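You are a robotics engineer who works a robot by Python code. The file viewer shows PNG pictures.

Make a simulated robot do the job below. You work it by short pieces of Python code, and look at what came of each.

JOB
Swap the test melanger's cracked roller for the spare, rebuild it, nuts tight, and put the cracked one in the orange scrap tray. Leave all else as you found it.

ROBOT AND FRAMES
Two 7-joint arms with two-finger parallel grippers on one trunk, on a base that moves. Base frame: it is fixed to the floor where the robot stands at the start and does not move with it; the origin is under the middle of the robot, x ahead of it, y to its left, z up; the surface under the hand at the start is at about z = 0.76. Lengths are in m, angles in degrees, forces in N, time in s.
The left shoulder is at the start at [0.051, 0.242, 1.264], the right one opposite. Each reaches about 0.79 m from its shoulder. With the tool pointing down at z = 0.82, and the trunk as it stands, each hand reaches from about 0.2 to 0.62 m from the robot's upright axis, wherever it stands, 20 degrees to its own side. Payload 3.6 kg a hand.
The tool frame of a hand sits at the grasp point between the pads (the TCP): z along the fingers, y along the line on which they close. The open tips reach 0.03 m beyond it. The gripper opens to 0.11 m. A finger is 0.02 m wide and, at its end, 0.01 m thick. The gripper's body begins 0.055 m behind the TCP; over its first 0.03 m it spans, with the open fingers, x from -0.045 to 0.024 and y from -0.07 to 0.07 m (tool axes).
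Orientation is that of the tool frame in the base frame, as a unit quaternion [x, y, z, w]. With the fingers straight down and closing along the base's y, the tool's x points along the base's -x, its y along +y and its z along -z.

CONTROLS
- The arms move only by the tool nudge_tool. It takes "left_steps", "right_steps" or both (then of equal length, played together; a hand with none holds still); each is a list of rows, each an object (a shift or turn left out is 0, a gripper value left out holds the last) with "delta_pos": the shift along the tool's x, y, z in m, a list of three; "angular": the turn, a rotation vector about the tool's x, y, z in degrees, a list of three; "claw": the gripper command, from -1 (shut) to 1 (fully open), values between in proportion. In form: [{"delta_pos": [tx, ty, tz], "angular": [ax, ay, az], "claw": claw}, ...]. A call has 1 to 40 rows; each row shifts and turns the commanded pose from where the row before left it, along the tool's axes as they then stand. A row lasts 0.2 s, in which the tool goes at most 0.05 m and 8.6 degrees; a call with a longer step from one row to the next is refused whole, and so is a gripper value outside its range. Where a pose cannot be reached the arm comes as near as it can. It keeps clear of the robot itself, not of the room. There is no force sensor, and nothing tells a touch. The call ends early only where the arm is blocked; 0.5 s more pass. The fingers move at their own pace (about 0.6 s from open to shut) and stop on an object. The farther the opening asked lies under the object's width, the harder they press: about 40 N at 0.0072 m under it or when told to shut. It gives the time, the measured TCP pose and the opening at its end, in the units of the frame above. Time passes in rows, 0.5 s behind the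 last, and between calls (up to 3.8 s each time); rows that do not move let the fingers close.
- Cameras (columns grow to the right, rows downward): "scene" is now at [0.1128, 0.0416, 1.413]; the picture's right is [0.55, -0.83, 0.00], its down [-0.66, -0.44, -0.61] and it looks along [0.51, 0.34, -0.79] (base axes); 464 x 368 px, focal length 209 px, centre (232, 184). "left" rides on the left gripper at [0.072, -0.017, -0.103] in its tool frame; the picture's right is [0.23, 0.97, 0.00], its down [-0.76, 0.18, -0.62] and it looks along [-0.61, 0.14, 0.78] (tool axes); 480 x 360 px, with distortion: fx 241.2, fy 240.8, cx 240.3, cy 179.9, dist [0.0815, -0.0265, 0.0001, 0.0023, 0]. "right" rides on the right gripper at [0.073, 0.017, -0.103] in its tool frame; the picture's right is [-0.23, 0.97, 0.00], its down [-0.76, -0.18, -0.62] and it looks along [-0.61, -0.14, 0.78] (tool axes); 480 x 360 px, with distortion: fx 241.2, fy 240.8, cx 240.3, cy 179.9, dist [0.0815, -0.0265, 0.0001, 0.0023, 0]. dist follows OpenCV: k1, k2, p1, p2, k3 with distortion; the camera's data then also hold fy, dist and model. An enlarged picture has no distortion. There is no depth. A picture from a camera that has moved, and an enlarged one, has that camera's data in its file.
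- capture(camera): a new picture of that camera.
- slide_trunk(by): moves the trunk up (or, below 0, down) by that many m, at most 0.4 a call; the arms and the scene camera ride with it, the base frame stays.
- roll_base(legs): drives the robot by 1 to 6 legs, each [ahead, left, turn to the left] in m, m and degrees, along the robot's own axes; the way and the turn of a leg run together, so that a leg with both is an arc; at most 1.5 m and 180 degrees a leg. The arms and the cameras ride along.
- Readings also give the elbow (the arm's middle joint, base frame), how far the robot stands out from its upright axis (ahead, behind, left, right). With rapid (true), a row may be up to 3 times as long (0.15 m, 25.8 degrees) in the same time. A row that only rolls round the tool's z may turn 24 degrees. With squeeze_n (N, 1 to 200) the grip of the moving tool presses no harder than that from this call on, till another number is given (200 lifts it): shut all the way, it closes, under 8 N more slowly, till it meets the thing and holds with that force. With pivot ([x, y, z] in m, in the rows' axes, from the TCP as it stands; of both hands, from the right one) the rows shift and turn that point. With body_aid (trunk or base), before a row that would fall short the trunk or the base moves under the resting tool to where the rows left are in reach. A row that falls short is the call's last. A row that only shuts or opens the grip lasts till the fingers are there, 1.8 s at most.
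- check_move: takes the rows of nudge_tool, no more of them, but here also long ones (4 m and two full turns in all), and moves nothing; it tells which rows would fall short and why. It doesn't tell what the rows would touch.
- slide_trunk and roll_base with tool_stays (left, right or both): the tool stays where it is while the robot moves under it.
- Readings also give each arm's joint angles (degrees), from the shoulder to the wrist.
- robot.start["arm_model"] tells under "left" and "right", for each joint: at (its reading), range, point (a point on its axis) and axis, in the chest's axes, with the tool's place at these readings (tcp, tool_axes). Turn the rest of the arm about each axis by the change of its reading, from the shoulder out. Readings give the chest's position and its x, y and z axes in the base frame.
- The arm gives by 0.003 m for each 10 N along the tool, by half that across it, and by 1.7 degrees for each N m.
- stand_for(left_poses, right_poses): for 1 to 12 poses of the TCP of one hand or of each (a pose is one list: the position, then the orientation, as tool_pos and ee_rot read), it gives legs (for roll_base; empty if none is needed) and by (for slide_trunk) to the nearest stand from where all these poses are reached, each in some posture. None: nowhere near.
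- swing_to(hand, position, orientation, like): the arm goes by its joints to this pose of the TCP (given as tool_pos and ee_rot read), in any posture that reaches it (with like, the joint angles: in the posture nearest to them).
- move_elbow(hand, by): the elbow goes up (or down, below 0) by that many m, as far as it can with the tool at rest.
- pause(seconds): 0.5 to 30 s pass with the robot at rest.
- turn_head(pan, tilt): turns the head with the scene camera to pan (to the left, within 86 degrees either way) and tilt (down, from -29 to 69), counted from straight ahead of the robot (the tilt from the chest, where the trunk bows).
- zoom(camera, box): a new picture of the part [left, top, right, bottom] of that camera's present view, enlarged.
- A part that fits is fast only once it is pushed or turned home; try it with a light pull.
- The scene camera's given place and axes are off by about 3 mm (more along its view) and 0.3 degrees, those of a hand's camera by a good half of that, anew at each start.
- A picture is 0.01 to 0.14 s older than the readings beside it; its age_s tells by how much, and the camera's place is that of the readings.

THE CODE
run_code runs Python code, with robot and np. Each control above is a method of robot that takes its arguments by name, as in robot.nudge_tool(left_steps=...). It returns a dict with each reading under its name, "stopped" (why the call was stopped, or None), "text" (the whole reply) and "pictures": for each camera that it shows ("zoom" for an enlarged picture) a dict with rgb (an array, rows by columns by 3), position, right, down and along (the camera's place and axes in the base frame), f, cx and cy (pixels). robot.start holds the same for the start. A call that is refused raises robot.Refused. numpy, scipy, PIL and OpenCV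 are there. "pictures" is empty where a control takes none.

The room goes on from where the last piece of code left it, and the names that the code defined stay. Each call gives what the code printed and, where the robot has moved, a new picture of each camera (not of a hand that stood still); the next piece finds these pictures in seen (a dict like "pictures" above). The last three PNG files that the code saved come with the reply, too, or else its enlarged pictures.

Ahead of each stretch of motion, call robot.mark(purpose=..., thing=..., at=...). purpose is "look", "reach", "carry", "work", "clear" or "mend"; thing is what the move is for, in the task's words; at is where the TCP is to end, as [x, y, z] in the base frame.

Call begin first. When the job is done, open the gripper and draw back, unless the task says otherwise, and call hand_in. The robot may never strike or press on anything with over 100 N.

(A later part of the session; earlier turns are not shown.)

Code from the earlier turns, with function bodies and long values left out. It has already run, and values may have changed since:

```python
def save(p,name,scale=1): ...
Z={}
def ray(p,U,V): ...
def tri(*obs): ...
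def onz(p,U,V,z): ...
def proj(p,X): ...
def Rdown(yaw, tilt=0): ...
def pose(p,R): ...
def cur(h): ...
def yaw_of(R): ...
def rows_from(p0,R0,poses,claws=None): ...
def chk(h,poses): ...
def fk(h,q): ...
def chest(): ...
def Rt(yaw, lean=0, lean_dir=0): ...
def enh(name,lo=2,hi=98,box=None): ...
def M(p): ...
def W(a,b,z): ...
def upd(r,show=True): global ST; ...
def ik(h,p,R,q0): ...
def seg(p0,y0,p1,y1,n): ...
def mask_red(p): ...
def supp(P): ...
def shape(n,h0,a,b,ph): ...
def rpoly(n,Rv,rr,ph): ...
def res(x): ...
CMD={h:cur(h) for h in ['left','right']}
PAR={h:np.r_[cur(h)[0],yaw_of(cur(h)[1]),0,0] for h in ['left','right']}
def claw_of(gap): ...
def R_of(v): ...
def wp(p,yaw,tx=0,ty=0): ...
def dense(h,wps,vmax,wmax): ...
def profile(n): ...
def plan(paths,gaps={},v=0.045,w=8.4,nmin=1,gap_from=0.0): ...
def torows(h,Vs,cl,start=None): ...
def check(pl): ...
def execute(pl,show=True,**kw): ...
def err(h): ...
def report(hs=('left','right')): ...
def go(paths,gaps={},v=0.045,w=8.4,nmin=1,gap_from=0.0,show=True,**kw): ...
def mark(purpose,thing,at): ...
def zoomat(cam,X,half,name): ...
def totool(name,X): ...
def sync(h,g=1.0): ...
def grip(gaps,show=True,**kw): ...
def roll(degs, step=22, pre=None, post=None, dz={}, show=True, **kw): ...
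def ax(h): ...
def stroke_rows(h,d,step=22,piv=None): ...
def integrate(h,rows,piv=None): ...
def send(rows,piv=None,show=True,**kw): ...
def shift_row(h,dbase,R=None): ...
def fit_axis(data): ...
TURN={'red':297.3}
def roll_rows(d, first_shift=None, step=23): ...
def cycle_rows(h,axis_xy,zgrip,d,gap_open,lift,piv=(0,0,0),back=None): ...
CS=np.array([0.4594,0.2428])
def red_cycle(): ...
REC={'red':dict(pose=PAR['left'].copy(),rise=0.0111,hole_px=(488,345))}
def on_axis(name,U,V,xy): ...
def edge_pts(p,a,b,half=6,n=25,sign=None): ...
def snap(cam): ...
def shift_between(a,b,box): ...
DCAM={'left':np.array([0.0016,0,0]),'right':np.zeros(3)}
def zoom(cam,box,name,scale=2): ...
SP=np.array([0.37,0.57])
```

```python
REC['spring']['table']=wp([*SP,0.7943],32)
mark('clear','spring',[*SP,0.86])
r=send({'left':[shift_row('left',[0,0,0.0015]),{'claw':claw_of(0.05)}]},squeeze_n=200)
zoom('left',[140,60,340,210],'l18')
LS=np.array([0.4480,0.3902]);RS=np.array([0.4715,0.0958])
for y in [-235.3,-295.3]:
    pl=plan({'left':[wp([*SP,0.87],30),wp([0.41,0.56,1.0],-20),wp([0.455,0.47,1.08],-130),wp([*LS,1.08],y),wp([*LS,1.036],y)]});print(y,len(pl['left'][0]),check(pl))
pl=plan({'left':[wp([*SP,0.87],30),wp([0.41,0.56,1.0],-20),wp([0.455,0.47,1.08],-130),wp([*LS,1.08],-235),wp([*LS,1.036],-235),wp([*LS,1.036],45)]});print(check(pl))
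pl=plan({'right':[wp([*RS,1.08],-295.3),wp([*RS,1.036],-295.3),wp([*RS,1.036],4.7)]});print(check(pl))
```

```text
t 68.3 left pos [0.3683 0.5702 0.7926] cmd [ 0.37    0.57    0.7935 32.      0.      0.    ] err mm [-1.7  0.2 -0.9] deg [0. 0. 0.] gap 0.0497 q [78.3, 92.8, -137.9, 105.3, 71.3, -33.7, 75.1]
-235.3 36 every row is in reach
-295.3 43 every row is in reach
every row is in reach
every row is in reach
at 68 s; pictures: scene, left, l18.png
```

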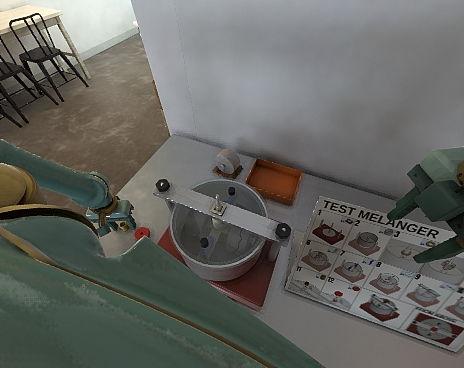

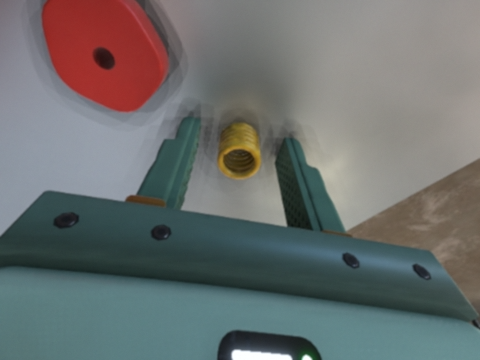

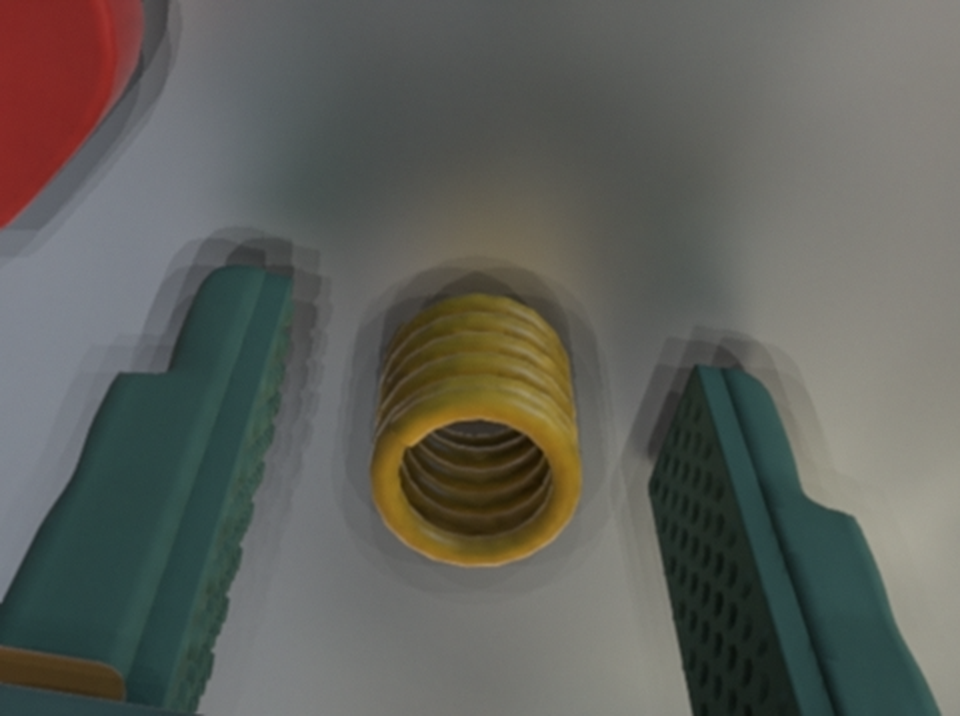

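```python
mark('reach','black nuts',[*LS,1.036])
r=go({'left':[wp([*SP,0.87],30),wp([0.41,0.56,1.0],-20),wp([0.455,0.47,1.08],-130),wp([*LS,1.072],-235.3)],'right':[wp([0.475,0.06,1.10],-280),wp([*RS,1.072],-295.3)]},gaps={'left':0.05,'right':0.05})
zoomat('left',[*LS,1.02],45,'l19');print(proj('l19',[*LS,1.0215]))
zoomat('right',[*RS,1.02],45,'r19');print(proj('r19',[*RS,1.0215]))
zoom('right',[140,80,340,230],'r20')
```

```text
t 75.9 left pos [0.4466 0.3901 1.0725] cmd [   0.448     0.3902    1.072  -235.3       0.        0.    ] err mm [-1.4 -0.1  0.5] deg [0.1 0.4 0. ] gap 0.0497 q [84.1, 91.8, -79.9, 143.7, 124.7, -108.7, -142.5]
t 75.9 right pos [0.4718 0.0948 1.0725] cmd [   0.4715    0.0958    1.072  -295.3       0.        0.    ] err mm [ 0.3 -1.   0.5] deg [-0.  -0.4 -0.1] gap 0.05 q [88.6, 3.7, -84.9, 107.8, -135.1, 118.8, 172.8]
[474.89620686 387.57210958]
[480.45912976 365.23192642]
at 76 s; pictures: scene, right, left, l19.png, r19.png, r20.png
```

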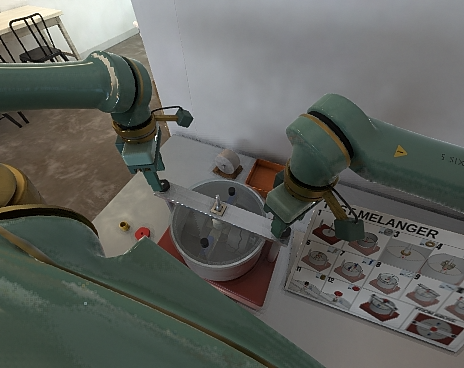

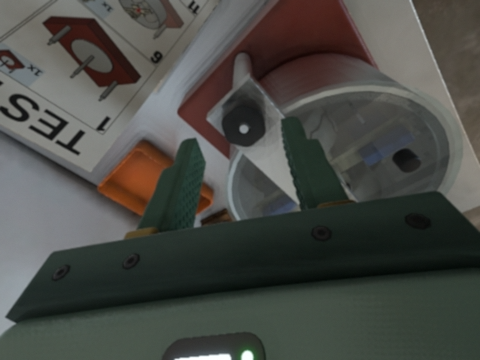

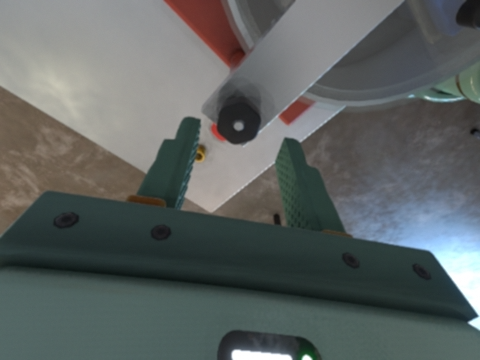

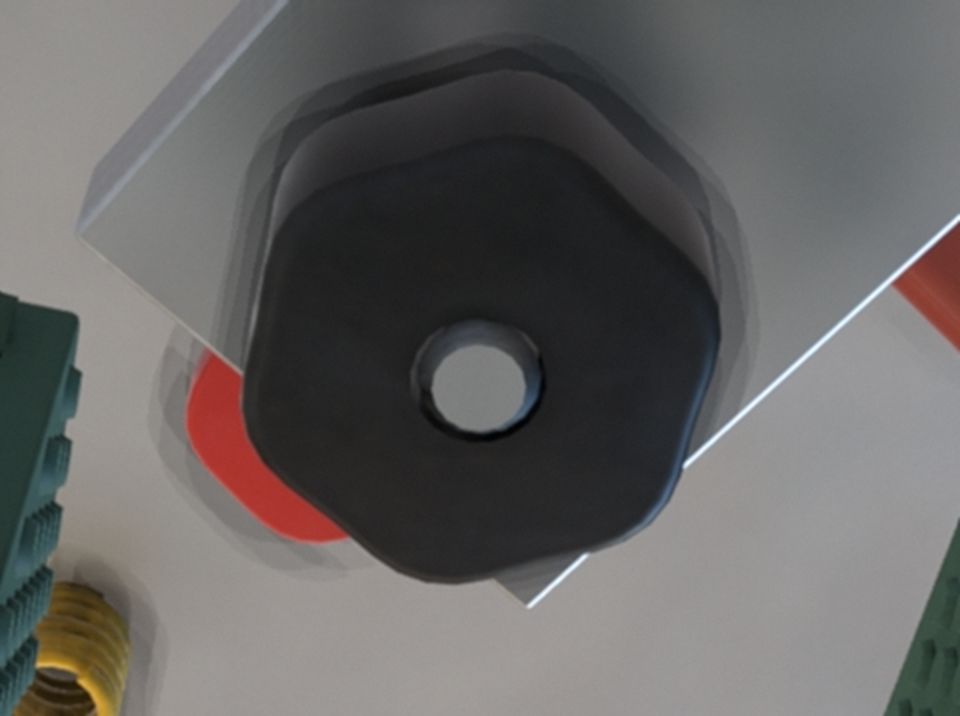

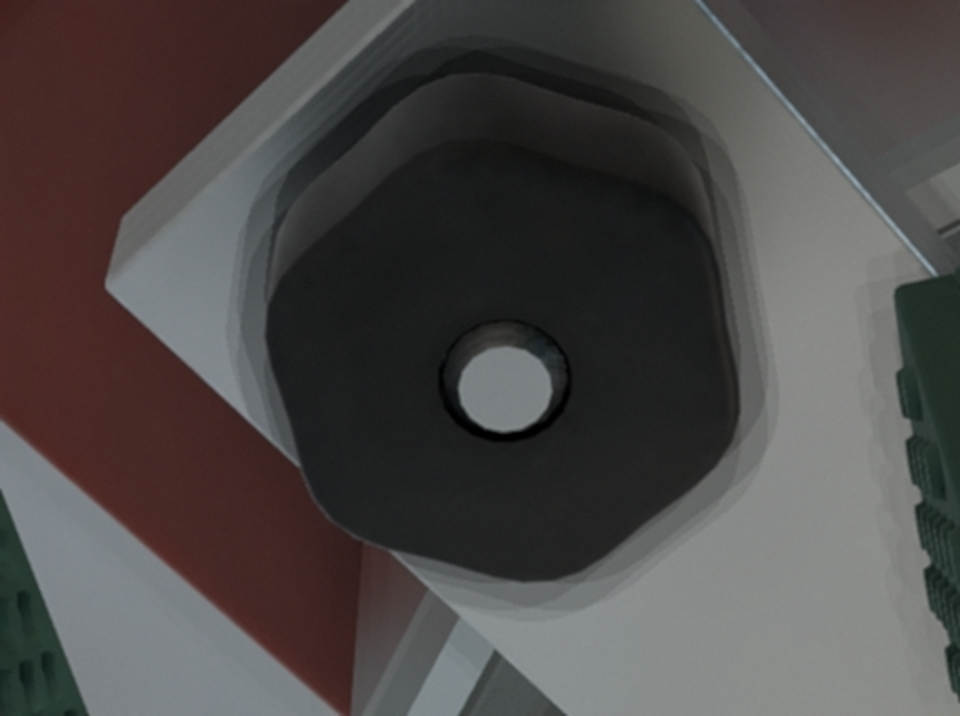

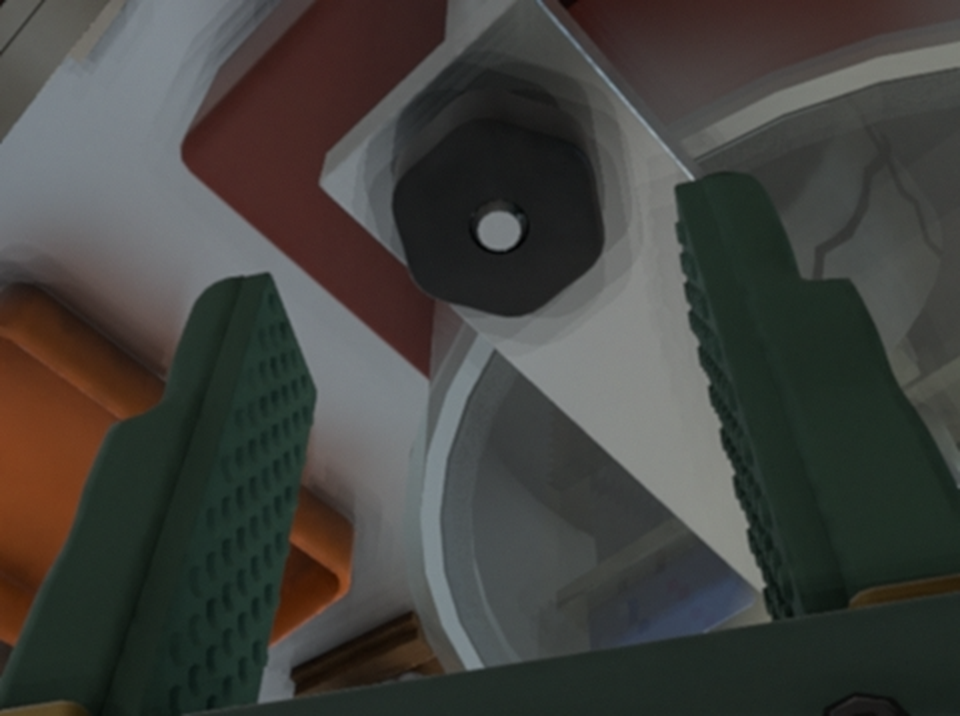

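```python
zt=cur('right')[0][2]-0.03
for uv in [(269,272),(316,395),(676,186)]: print(totool('r20',onz('r20',*uv,zt)))
print('cam',totool('r20',Z['r20']['position']),totool('l19',Z['l19']['position']))
X=onz('r19',505,389,1.0215);print('R stud',X,totool('r19',X), tri(('r19',505,389),('r1',331,432)))
X=onz('l19',478,389,1.0215);print('L stud',X,totool('l19',X), tri(('l19',478,389),('l6',531,411),('l2',661,304)))
print('k0 tips',[totool('k0',onz('k0',*uv,Z['k0']['tool'][0][2]-0.03)) for uv in [(146,50),(872,205)]])
print('bar corners by right',M(onz('r19',106,285,1.0025)),M(onz('r20',543,2,1.0025)),'left',M(onz('l19',77,231,1.0025)),M(onz('l19',529,607,1.0025)))
```

```text
[ 0.0087 -0.026   0.0301]
[-0.0111 -0.0262  0.0302]
[0.0087 0.0267 0.0298]
cam [ 0.0735  0.017  -0.1039] [ 0.0742 -0.0169 -0.1028]
R stud [0.4713 0.0981 1.0215] [-0.0026  0.0022  0.051 ] (array([0.469 , 0.0947, 1.0305]), array([0.0005, 0.0005]))
L stud [0.4478 0.3901 1.0215] [ 0.0009 -0.0012  0.051 ] (array([0.448 , 0.3904, 1.0213]), array([0.0004, 0.0005, 0.0004]))
k0 tips [array([ 0.009 , -0.0231,  0.0301]), array([0.0091, 0.0233, 0.0299])]
bar corners by right [ 0.0206 -0.1643  1.0025] [-0.0239 -0.1611  1.0025] left [0.0216 0.1642 1.0025] [-0.0224  0.1646  1.0025]
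at 76 s; pictures: none, as the robot has not moved
```

```python
DCAM['left']=np.array([0.0012,0,0]);DCAM['right']=np.array([0.0012,-0.0003,0])
sync('left',0.6);sync('right',0.5)
LS=np.array([0.4480,0.3903]);RS=np.array([0.4706,0.0968])
r=go({'left':[wp([*LS,1.0365],-235.3)],'right':[wp([*RS,1.0365],-295.3)]},v=0.018)
zoom('left',[190,115,290,190],'nl0');zoom('right',[190,115,290,190],'nr0')
for h,k in [('left','nl0'),('right','nr0')]:
    p,R=cur(h);print(proj(k,p+R.apply([0,0,0.015])))
```

```text
t 77.0 left pos [0.4469 0.3893 1.0363] cmd [   0.448     0.3903    1.0365 -235.3       0.        0.    ] err mm [-1.1 -1.  -0.2] deg [0.1 0.4 0. ] gap 0.0497 q [79.3, 90.9, -84.1, 143.1, 114.0, -101.4, -145.3]
t 77.0 right pos [0.4693 0.0947 1.0361] cmd [   0.4706    0.0968    1.0365 -295.3       0.        0.    ] err mm [-1.3 -2.1 -0.4] deg [-0.  -0.2 -0.1] gap 0.05 q [83.9, 3.9, -87.3, 107.5, -139.3, 117.0, 173.1]
[476.85926175 382.64999451]
[496.19951644 386.19501932]
at 77 s; pictures: scene, right, left, nl0.png, nr0.png
```

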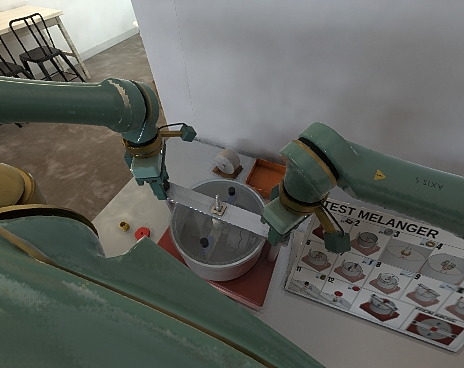

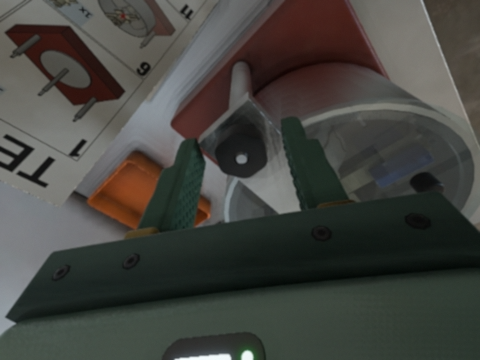

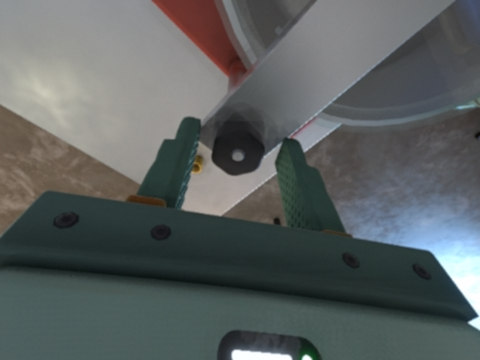

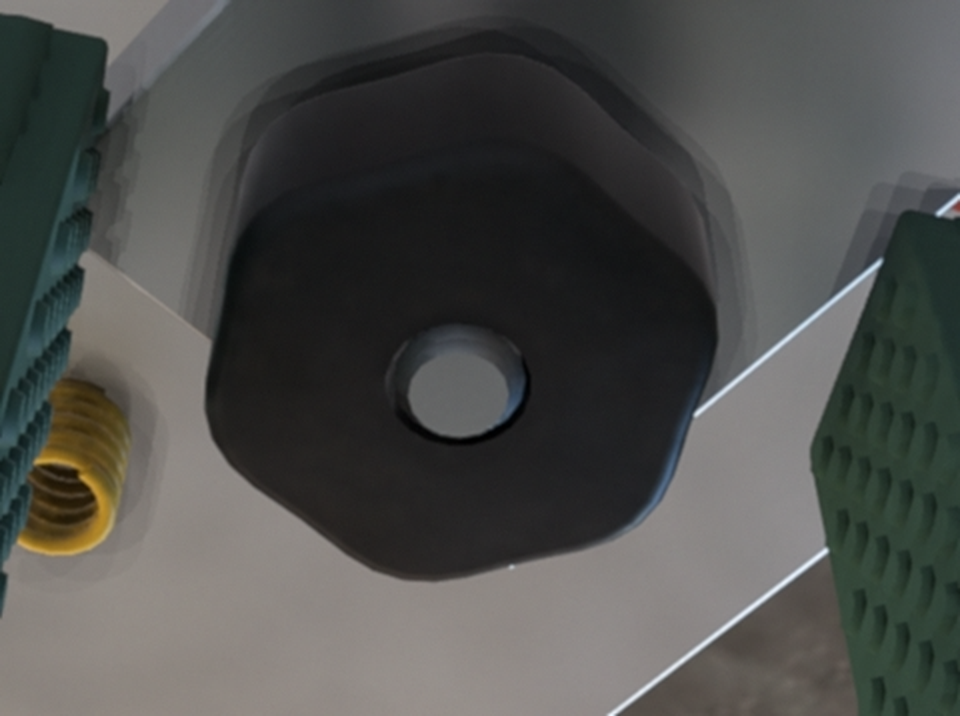

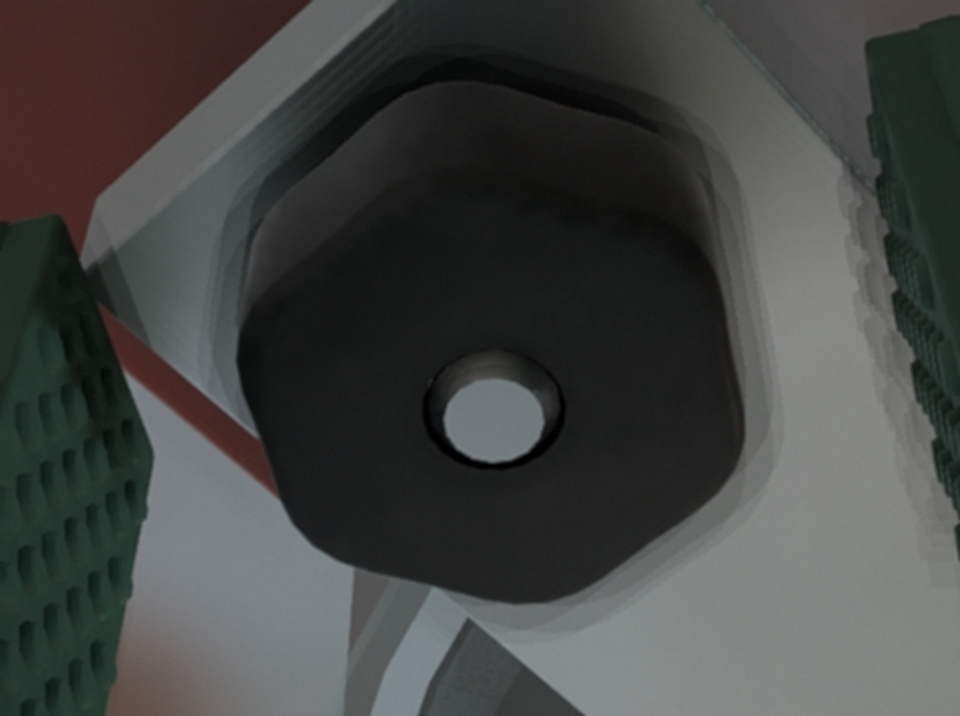

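```python
def pad(rows):
    n=max(len(v) for v in rows.values());return {h:v+[{}]*(n-len(v)) for h,v in rows.items()}
def roll_rows_n(d,n,first_shift=None):
    sg=np.sign(d);a0=8.3;rest=abs(d)-a0;w=np.ones(n);w[-1]=0.5;w=w/w.sum()*rest
    assert w.max()<=24
    rows=[{'angular':[0,0,float(-sg*a0)]}]+[{'angular':[0,0,float(-sg*x)]} for x in w]
    if first_shift is not None: rows[0]['delta_pos']=[float(x) for x in first_shift]
    return rows
mark('work','black nuts',[*LS,1.0365])
r=send({'left':[{'delta_pos':[-0.0007,-0.0013,0],'claw':claw_of(0.036)},{'claw':-1.0}],'right':[{'delta_pos':[-0.0022,0,0],'claw':claw_of(0.036)},{'claw':-1.0}]})
zoom('left',[190,115,290,190],'nl1');zoom('right',[190,115,290,190],'nr1')
AX={'left':PAR['left'][:2].copy(),'right':PAR['right'][:2].copy()}
```

```text
t 77.6 left pos [0.4487 0.3919 1.0364] cmd [   0.4487    0.3916    1.0365 -235.3       0.        0.    ] err mm [ 0.   0.3 -0.1] deg [0.2 0.  0.1] gap 0.03 q [79.2, 91.3, -84.1, 143.0, 113.7, -101.2, -145.6]
t 77.6 right pos [0.4695 0.094  1.0357] cmd [   0.4715    0.0988    1.0365 -295.3       0.        0.    ] err mm [-2.  -4.8 -0.8] deg [-0.2  0.1 -0.1] gap 0.0301 q [83.9, 3.5, -87.3, 106.9, -139.1, 117.1, 172.9]
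at 78 s; pictures: scene, right, left, nl1.png, nr1.png
```

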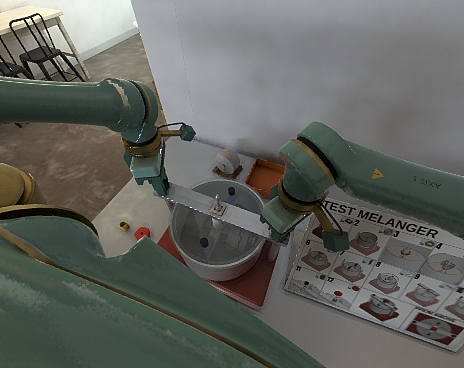

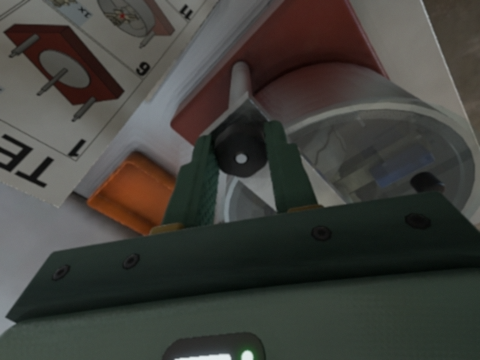

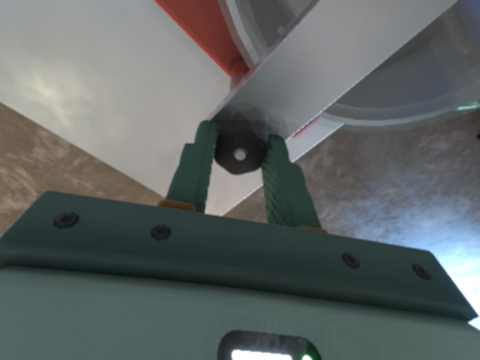

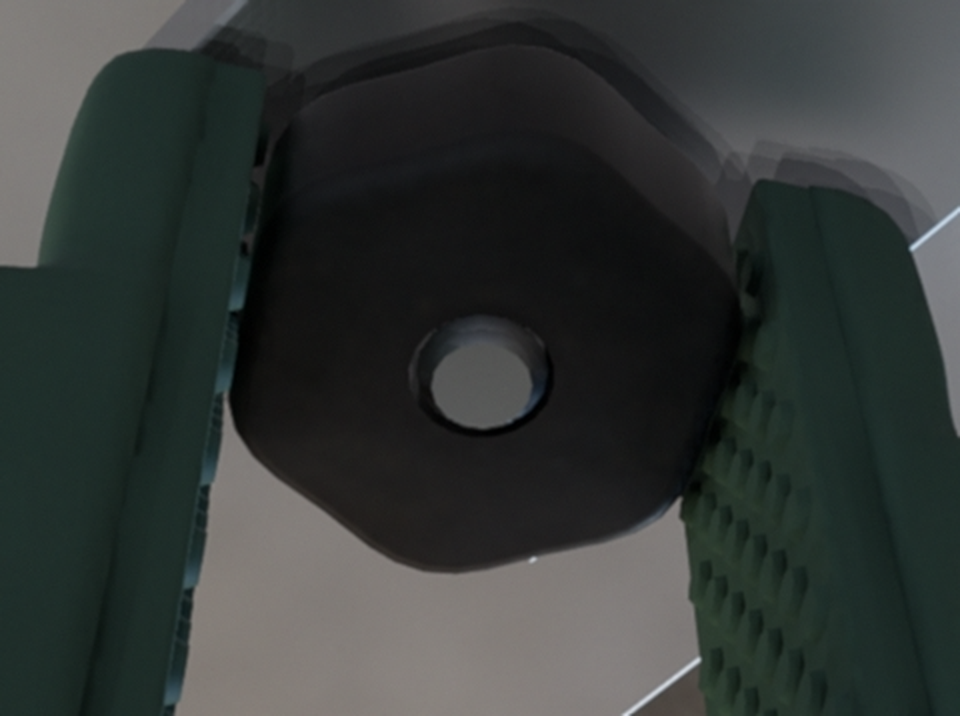

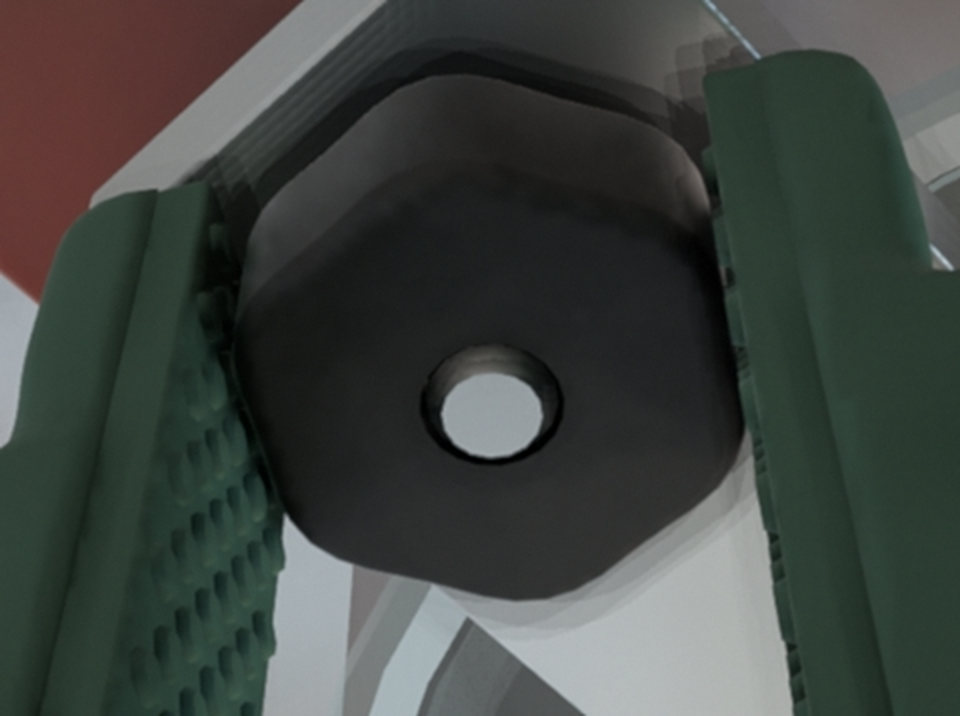

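```python
AX['right']=np.array([0.4703,0.0963]);AX['left']=np.array([0.4484,0.3910])
rows={}
for h,d in [('left',290.3),('right',320.3)]:
    p,R=CMD[h];sh=R.inv().apply(np.r_[AX[h],p[2]+0.001]-p)
    rows[h]=roll_rows_n(d,15,sh)
r=send(rows)
TURN['left']=290.3;TURN['right']=320.3
zoom('left',[190,115,290,190],'nl2');zoom('right',[190,115,290,190],'nr2')
```

```text
t 81.2 left pos [0.4486 0.391  1.0384] cmd [ 0.4484  0.391   1.0375 55.      0.      0.    ] err mm [0.2 0.  0.9] deg [ 0.1 -0.2  0.3] gap 0.0294 q [64.9, 91.5, -69.5, 143.0, 113.7, -100.7, 144.4]
t 81.2 right pos [0.4691 0.095  1.037 ] cmd [ 0.4703  0.0963  1.0375 25.      0.      0.    ] err mm [-1.2 -1.3 -0.5] deg [0.1 0.2 0.2] gap 0.0297 q [112.6, -1.3, -112.1, 107.1, -99.3, 75.5, -130.1]
at 81 s; pictures: scene, right, left, nl2.png, nr2.png
```

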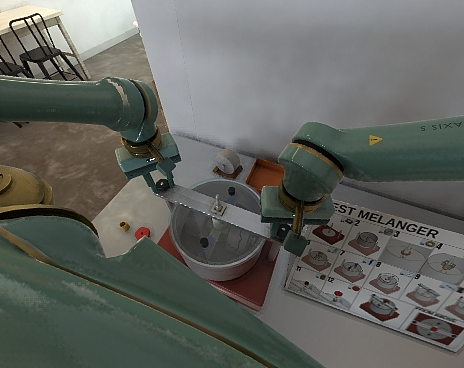

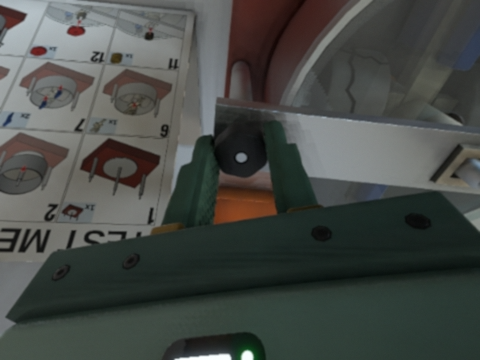

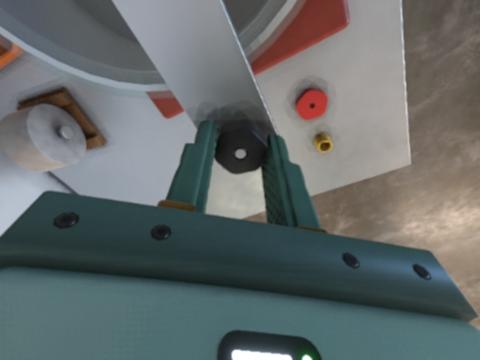

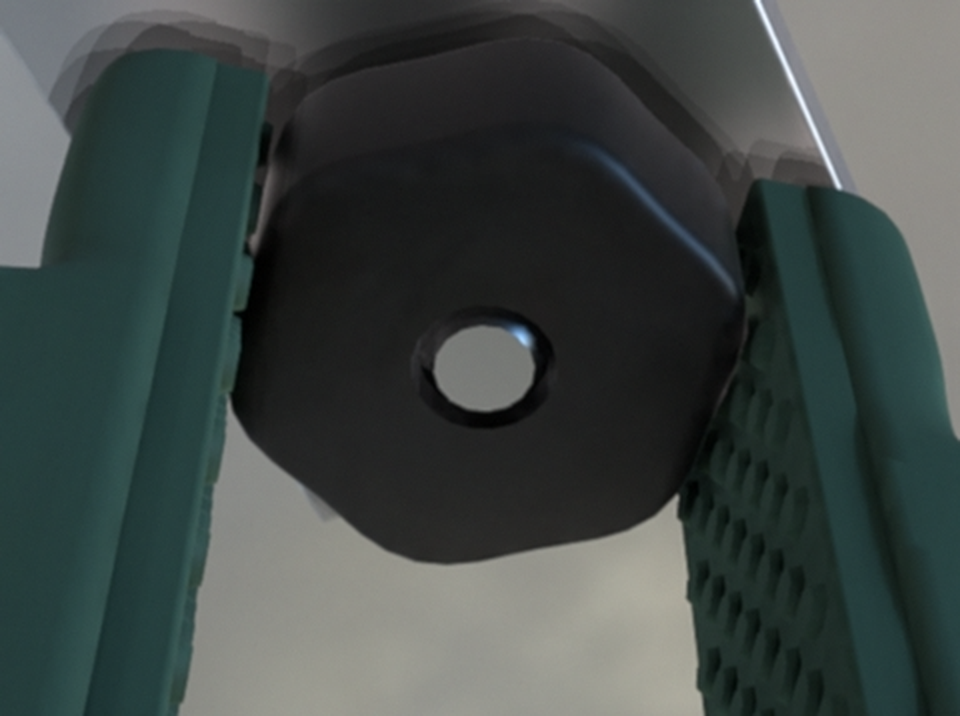

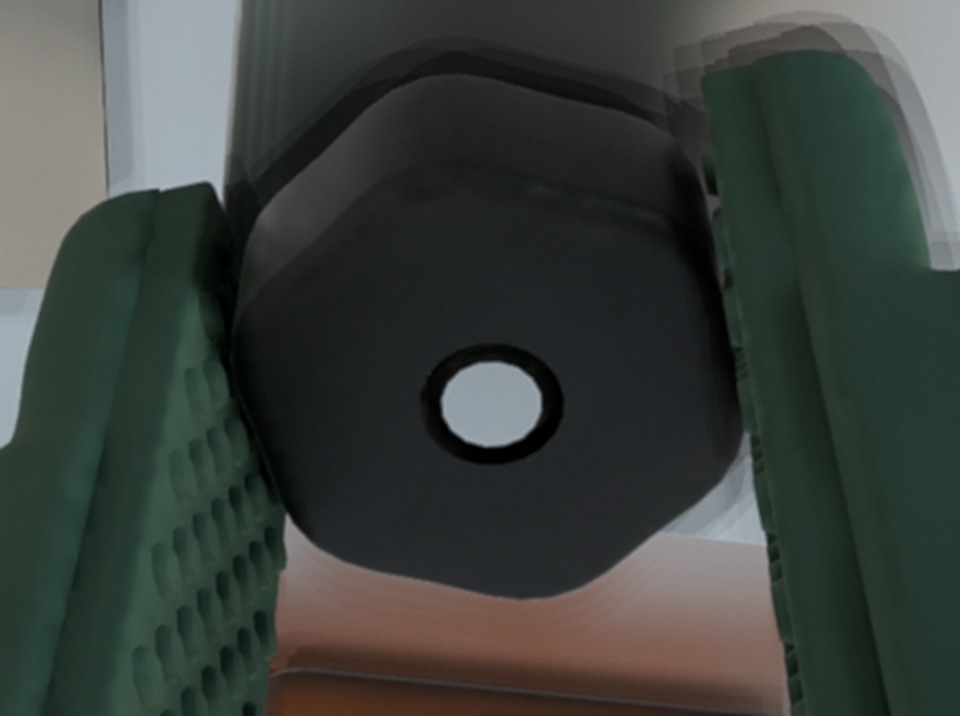

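```python
ZN=1.0365
def nut_cycle(hs=('left','right'),d=300,lift=0.0022):
    rows={}
    for h in hs:
        rows[h]=cycle_rows(h,AX[h],ZN+TURN[h]/360*0.00125,d,0.044,lift)
    r=send(rows)
    for h in hs: TURN[h]+=d;print(h,'turned',TURN[h],'rise',round(TURN[h]/360*1.25,2))
nut_cycle()
zoom('left',[190,115,290,190],'nl3');zoom('right',[190,115,290,190],'nr3')
```

```text
t 88.9 left pos [0.448  0.3915 1.0389] cmd [ 0.4484  0.391   1.0397 55.      0.      0.    ] err mm [-0.4  0.5 -0.8] deg [0.2 0.2 0.3] gap 0.0308 q [45.1, 91.6, -49.0, 143.2, 114.9, -101.0, 144.9]
t 88.9 right pos [0.4702 0.0961 1.0378] cmd [ 0.4703  0.0963  1.0398 25.      0.      0.    ] err mm [-0.1 -0.2 -2. ] deg [0.1 0.  0.2] gap 0.0302 q [113.4, -1.3, -112.1, 107.2, -98.5, 75.1, -130.1]
left turned 590.3 rise 2.05
right turned 620.3 rise 2.15
at 89 s; pictures: scene, nl3.png, nr3.png
```

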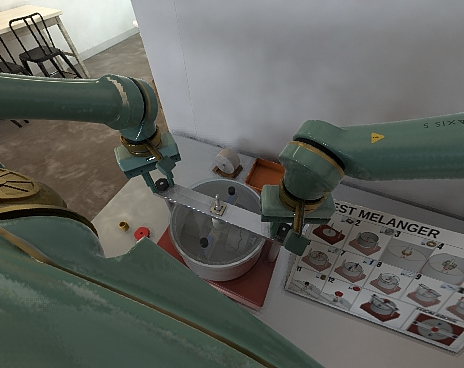

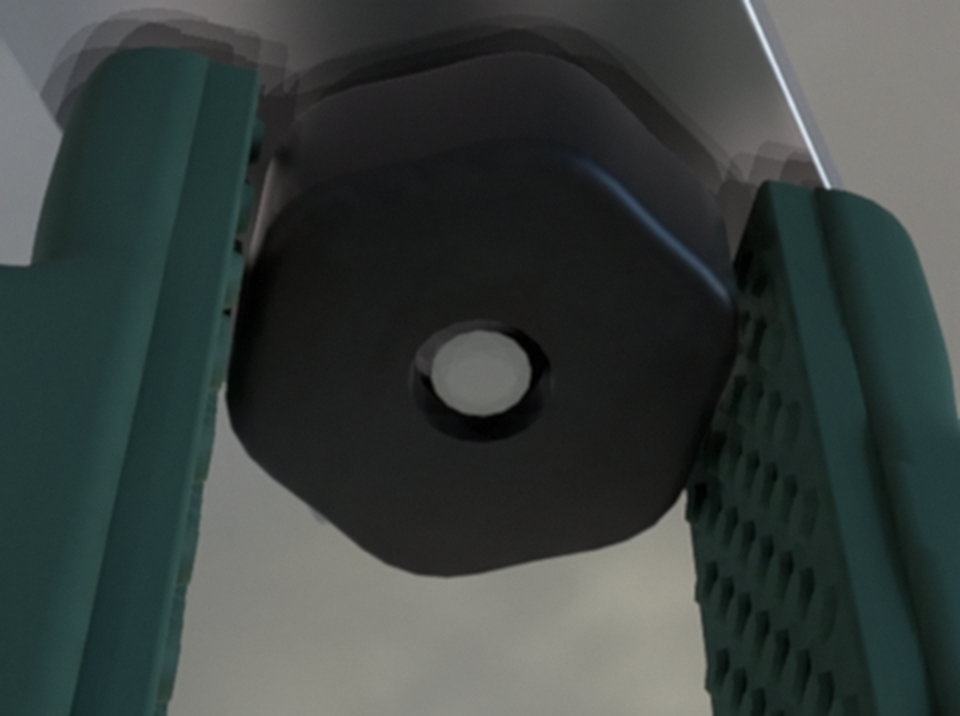

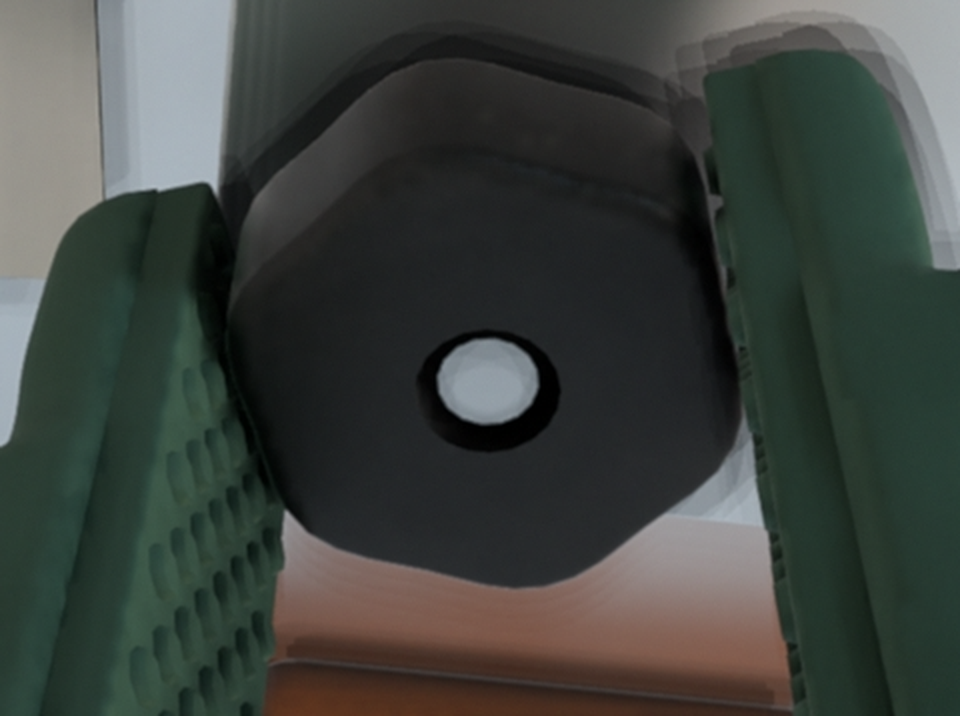

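```python
nut_cycle();nut_cycle()
zoom('left',[190,115,290,190],'nl4');zoom('right',[190,115,290,190],'nr4')
```

```text
t 96.5 left pos [0.448  0.3917 1.0388] cmd [ 0.4484  0.391   1.0407 55.      0.      0.    ] err mm [-0.4  0.7 -1.9] deg [-0.  -0.2  0.5] gap 0.0304 q [41.4, 92.7, -44.6, 143.7, 115.2, -100.1, 144.4]
t 96.5 right pos [0.468  0.0946 1.0391] cmd [ 0.4703  0.0963  1.0409 25.      0.      0.    ] err mm [-2.3 -1.7 -1.8] deg [0.1 0.1 0.2] gap 0.0307 q [114.3, -1.2, -111.7, 107.7, -97.9, 75.4, -130.0]
left turned 890.3 rise 3.09
right turned 920.3 rise 3.2
t 104.1 left pos [0.4486 0.3904 1.0404] cmd [ 0.4484  0.391   1.0418 55.      0.      0.    ] err mm [ 0.2 -0.6 -1.4] deg [ 0.1 -0.1  0. ] gap 0.0296 q [39.7, 92.7, -42.3, 143.8, 115.9, -100.7, 144.6]
t 104.1 right pos [0.4682 0.0948 1.0391] cmd [ 0.4703  0.0963  1.0419 25.      0.      0.    ] err mm [-2.1 -1.5 -2.8] deg [-0.2  0.2 -0. ] gap 0.0297 q [114.5, -1.3, -111.8, 107.5, -97.5, 75.3, -130.2]
left turned 1190.3 rise 4.13
right turned 1220.3 rise 4.24
at 104 s; pictures: scene, nl4.png, nr4.png
```

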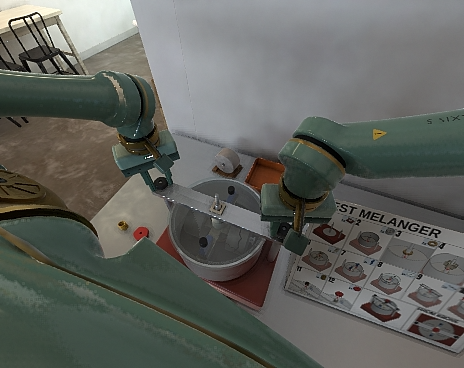

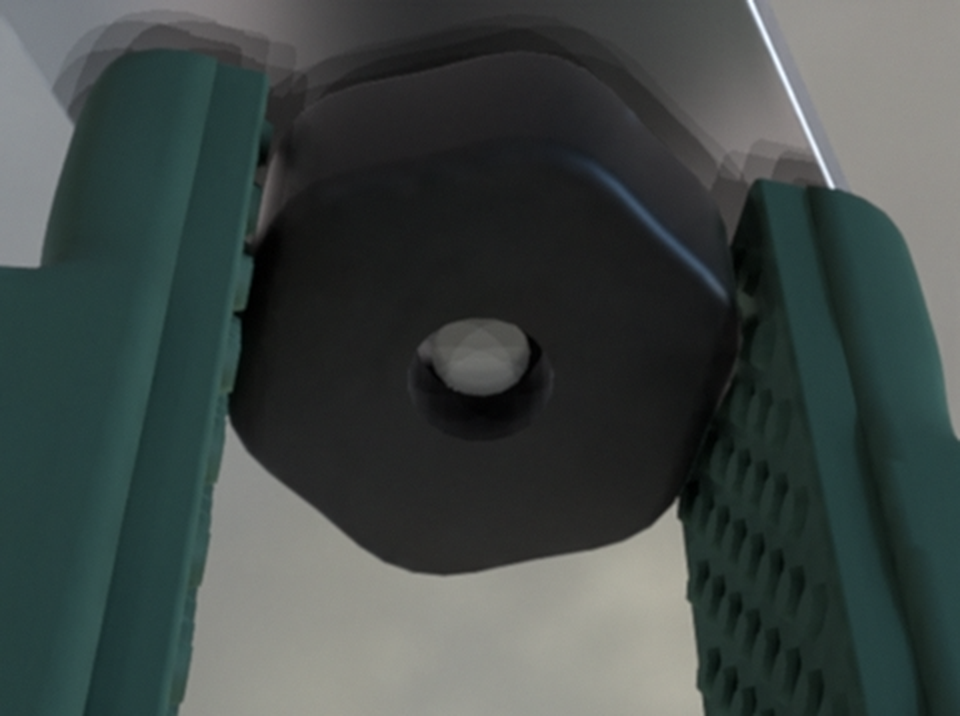

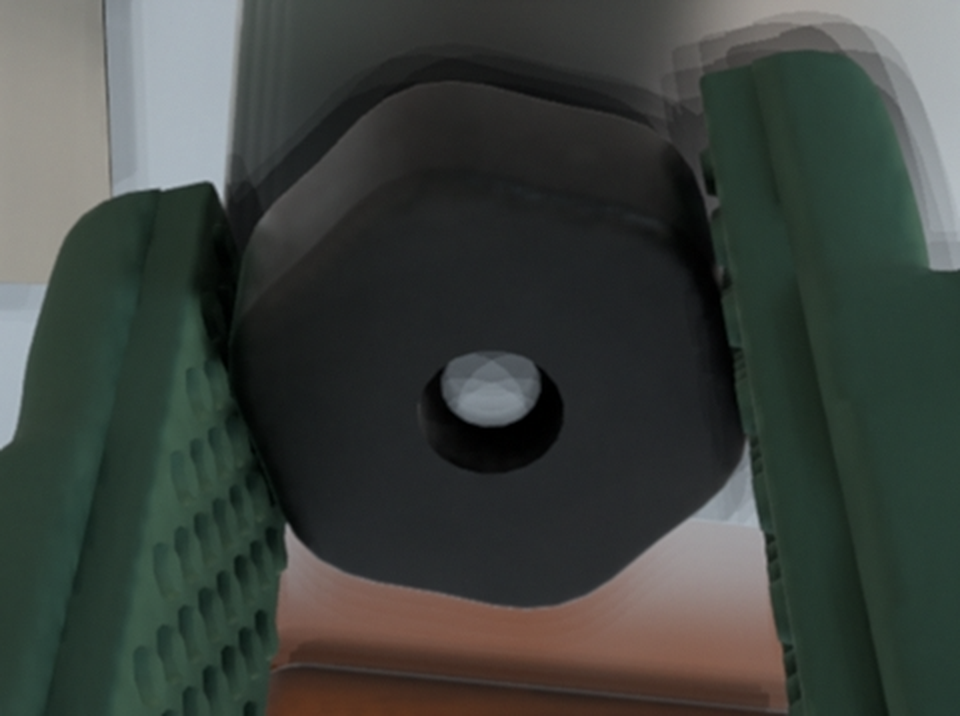

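```python
nut_cycle(lift=0.003)
zoom('left',[190,115,290,190],'nl5');zoom('right',[190,115,290,190],'nr5')
```

```text
t 111.8 left pos [0.4476 0.3899 1.0431] cmd [ 0.4484  0.391   1.0436 55.      0.      0.    ] err mm [-0.8 -1.1 -0.5] deg [0.  0.  0.4] gap 0.0305 q [38.9, 92.8, -41.0, 143.8, 116.6, -101.0, 145.0]
t 111.8 right pos [0.4698 0.0955 1.0423] cmd [ 0.4703  0.0963  1.0437 25.      0.      0.    ] err mm [-0.5 -0.8 -1.4] deg [0.1 0.1 0.3] gap 0.0303 q [114.6, -1.1, -111.4, 107.6, -97.5, 75.7, -130.7]
left turned 1490.3 rise 5.17
right turned 1520.3 rise 5.28
at 112 s; pictures: scene, right, nl5.png, nr5.png
```

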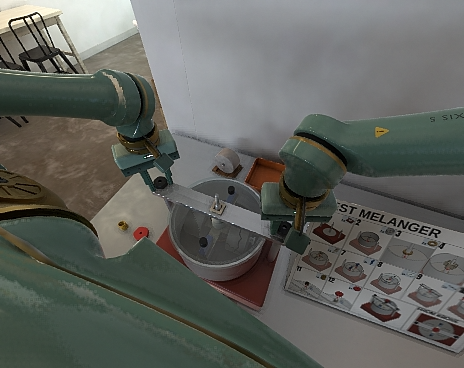

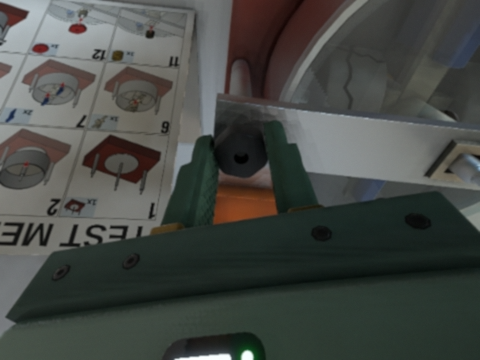

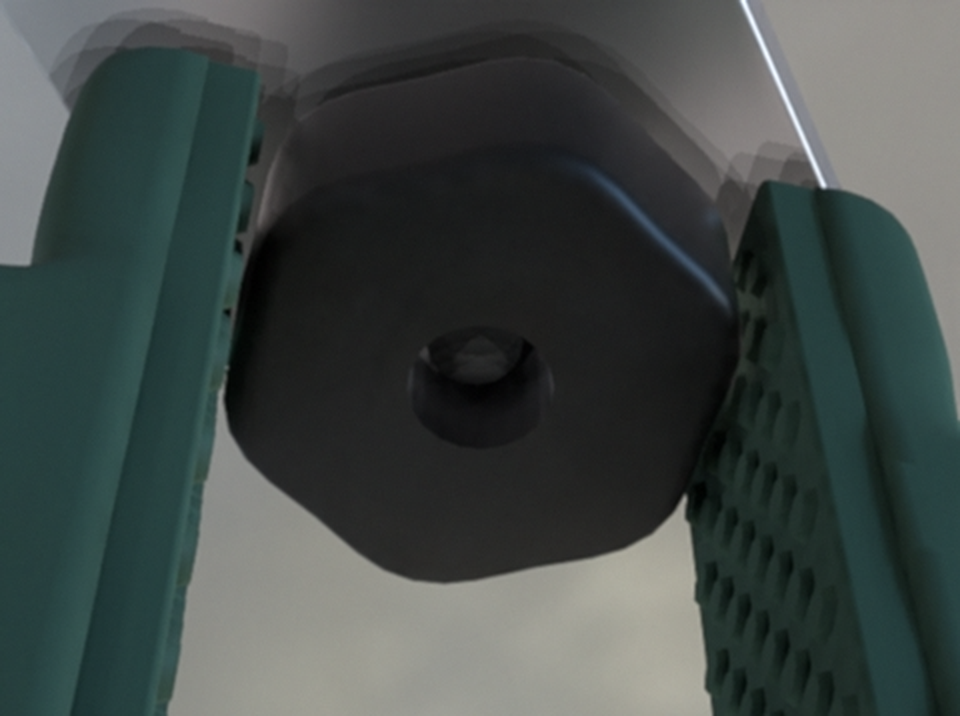

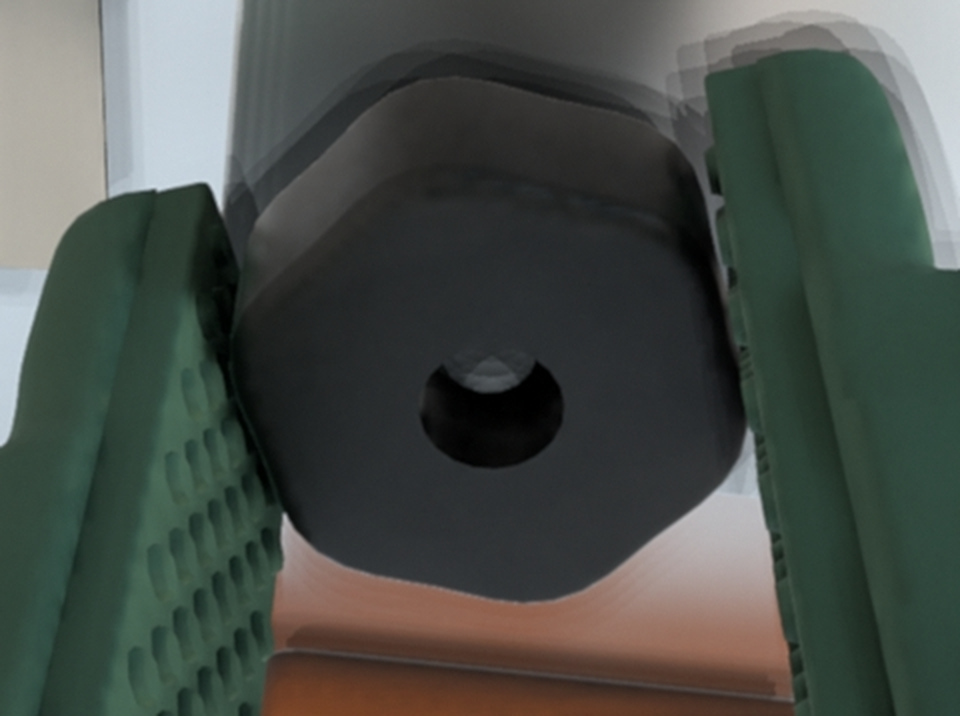

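```python
REC['nutL']=dict(pose=PAR['left'].copy(),actual=cur('left')[0].copy(),rise=0.0060,hole_px=(481,386))
REC['nutR']=dict(pose=PAR['right'].copy(),actual=cur('right')[0].copy(),rise=0.0074,hole_px=(491,407))
NL=np.array([0.365,0.64]);NR=np.array([0.39,-0.06])
mark('carry','black nuts',[*NL,0.792])
r=go({'left':[wp([*AX['left'],1.075],55)],'right':[wp([*AX['right'],1.075],25)]},v=0.015)
zoom('left',[170,60,310,165],'nl6');zoom('right',[170,60,310,165],'nr6')
```

```text
t 112.9 left pos [0.4477 0.3908 1.0741] cmd [ 0.4484  0.391   1.075  55.      0.      0.    ] err mm [-0.7 -0.2 -0.9] deg [-0.1  0.1  0.3] gap 0.0305 q [41.8, 93.8, -36.1, 144.0, 126.0, -106.5, 146.7]
t 112.9 right pos [0.4688 0.0969 1.0745] cmd [ 0.4703  0.0963  1.075  25.      0.      0.    ] err mm [-1.5  0.6 -0.5] deg [ 0.2 -0.1  0.1] gap 0.0303 q [118.0, 0.1, -108.3, 108.1, -94.7, 78.6, -132.5]
at 113 s; pictures: scene, right, left, nl6.png, nr6.png
```

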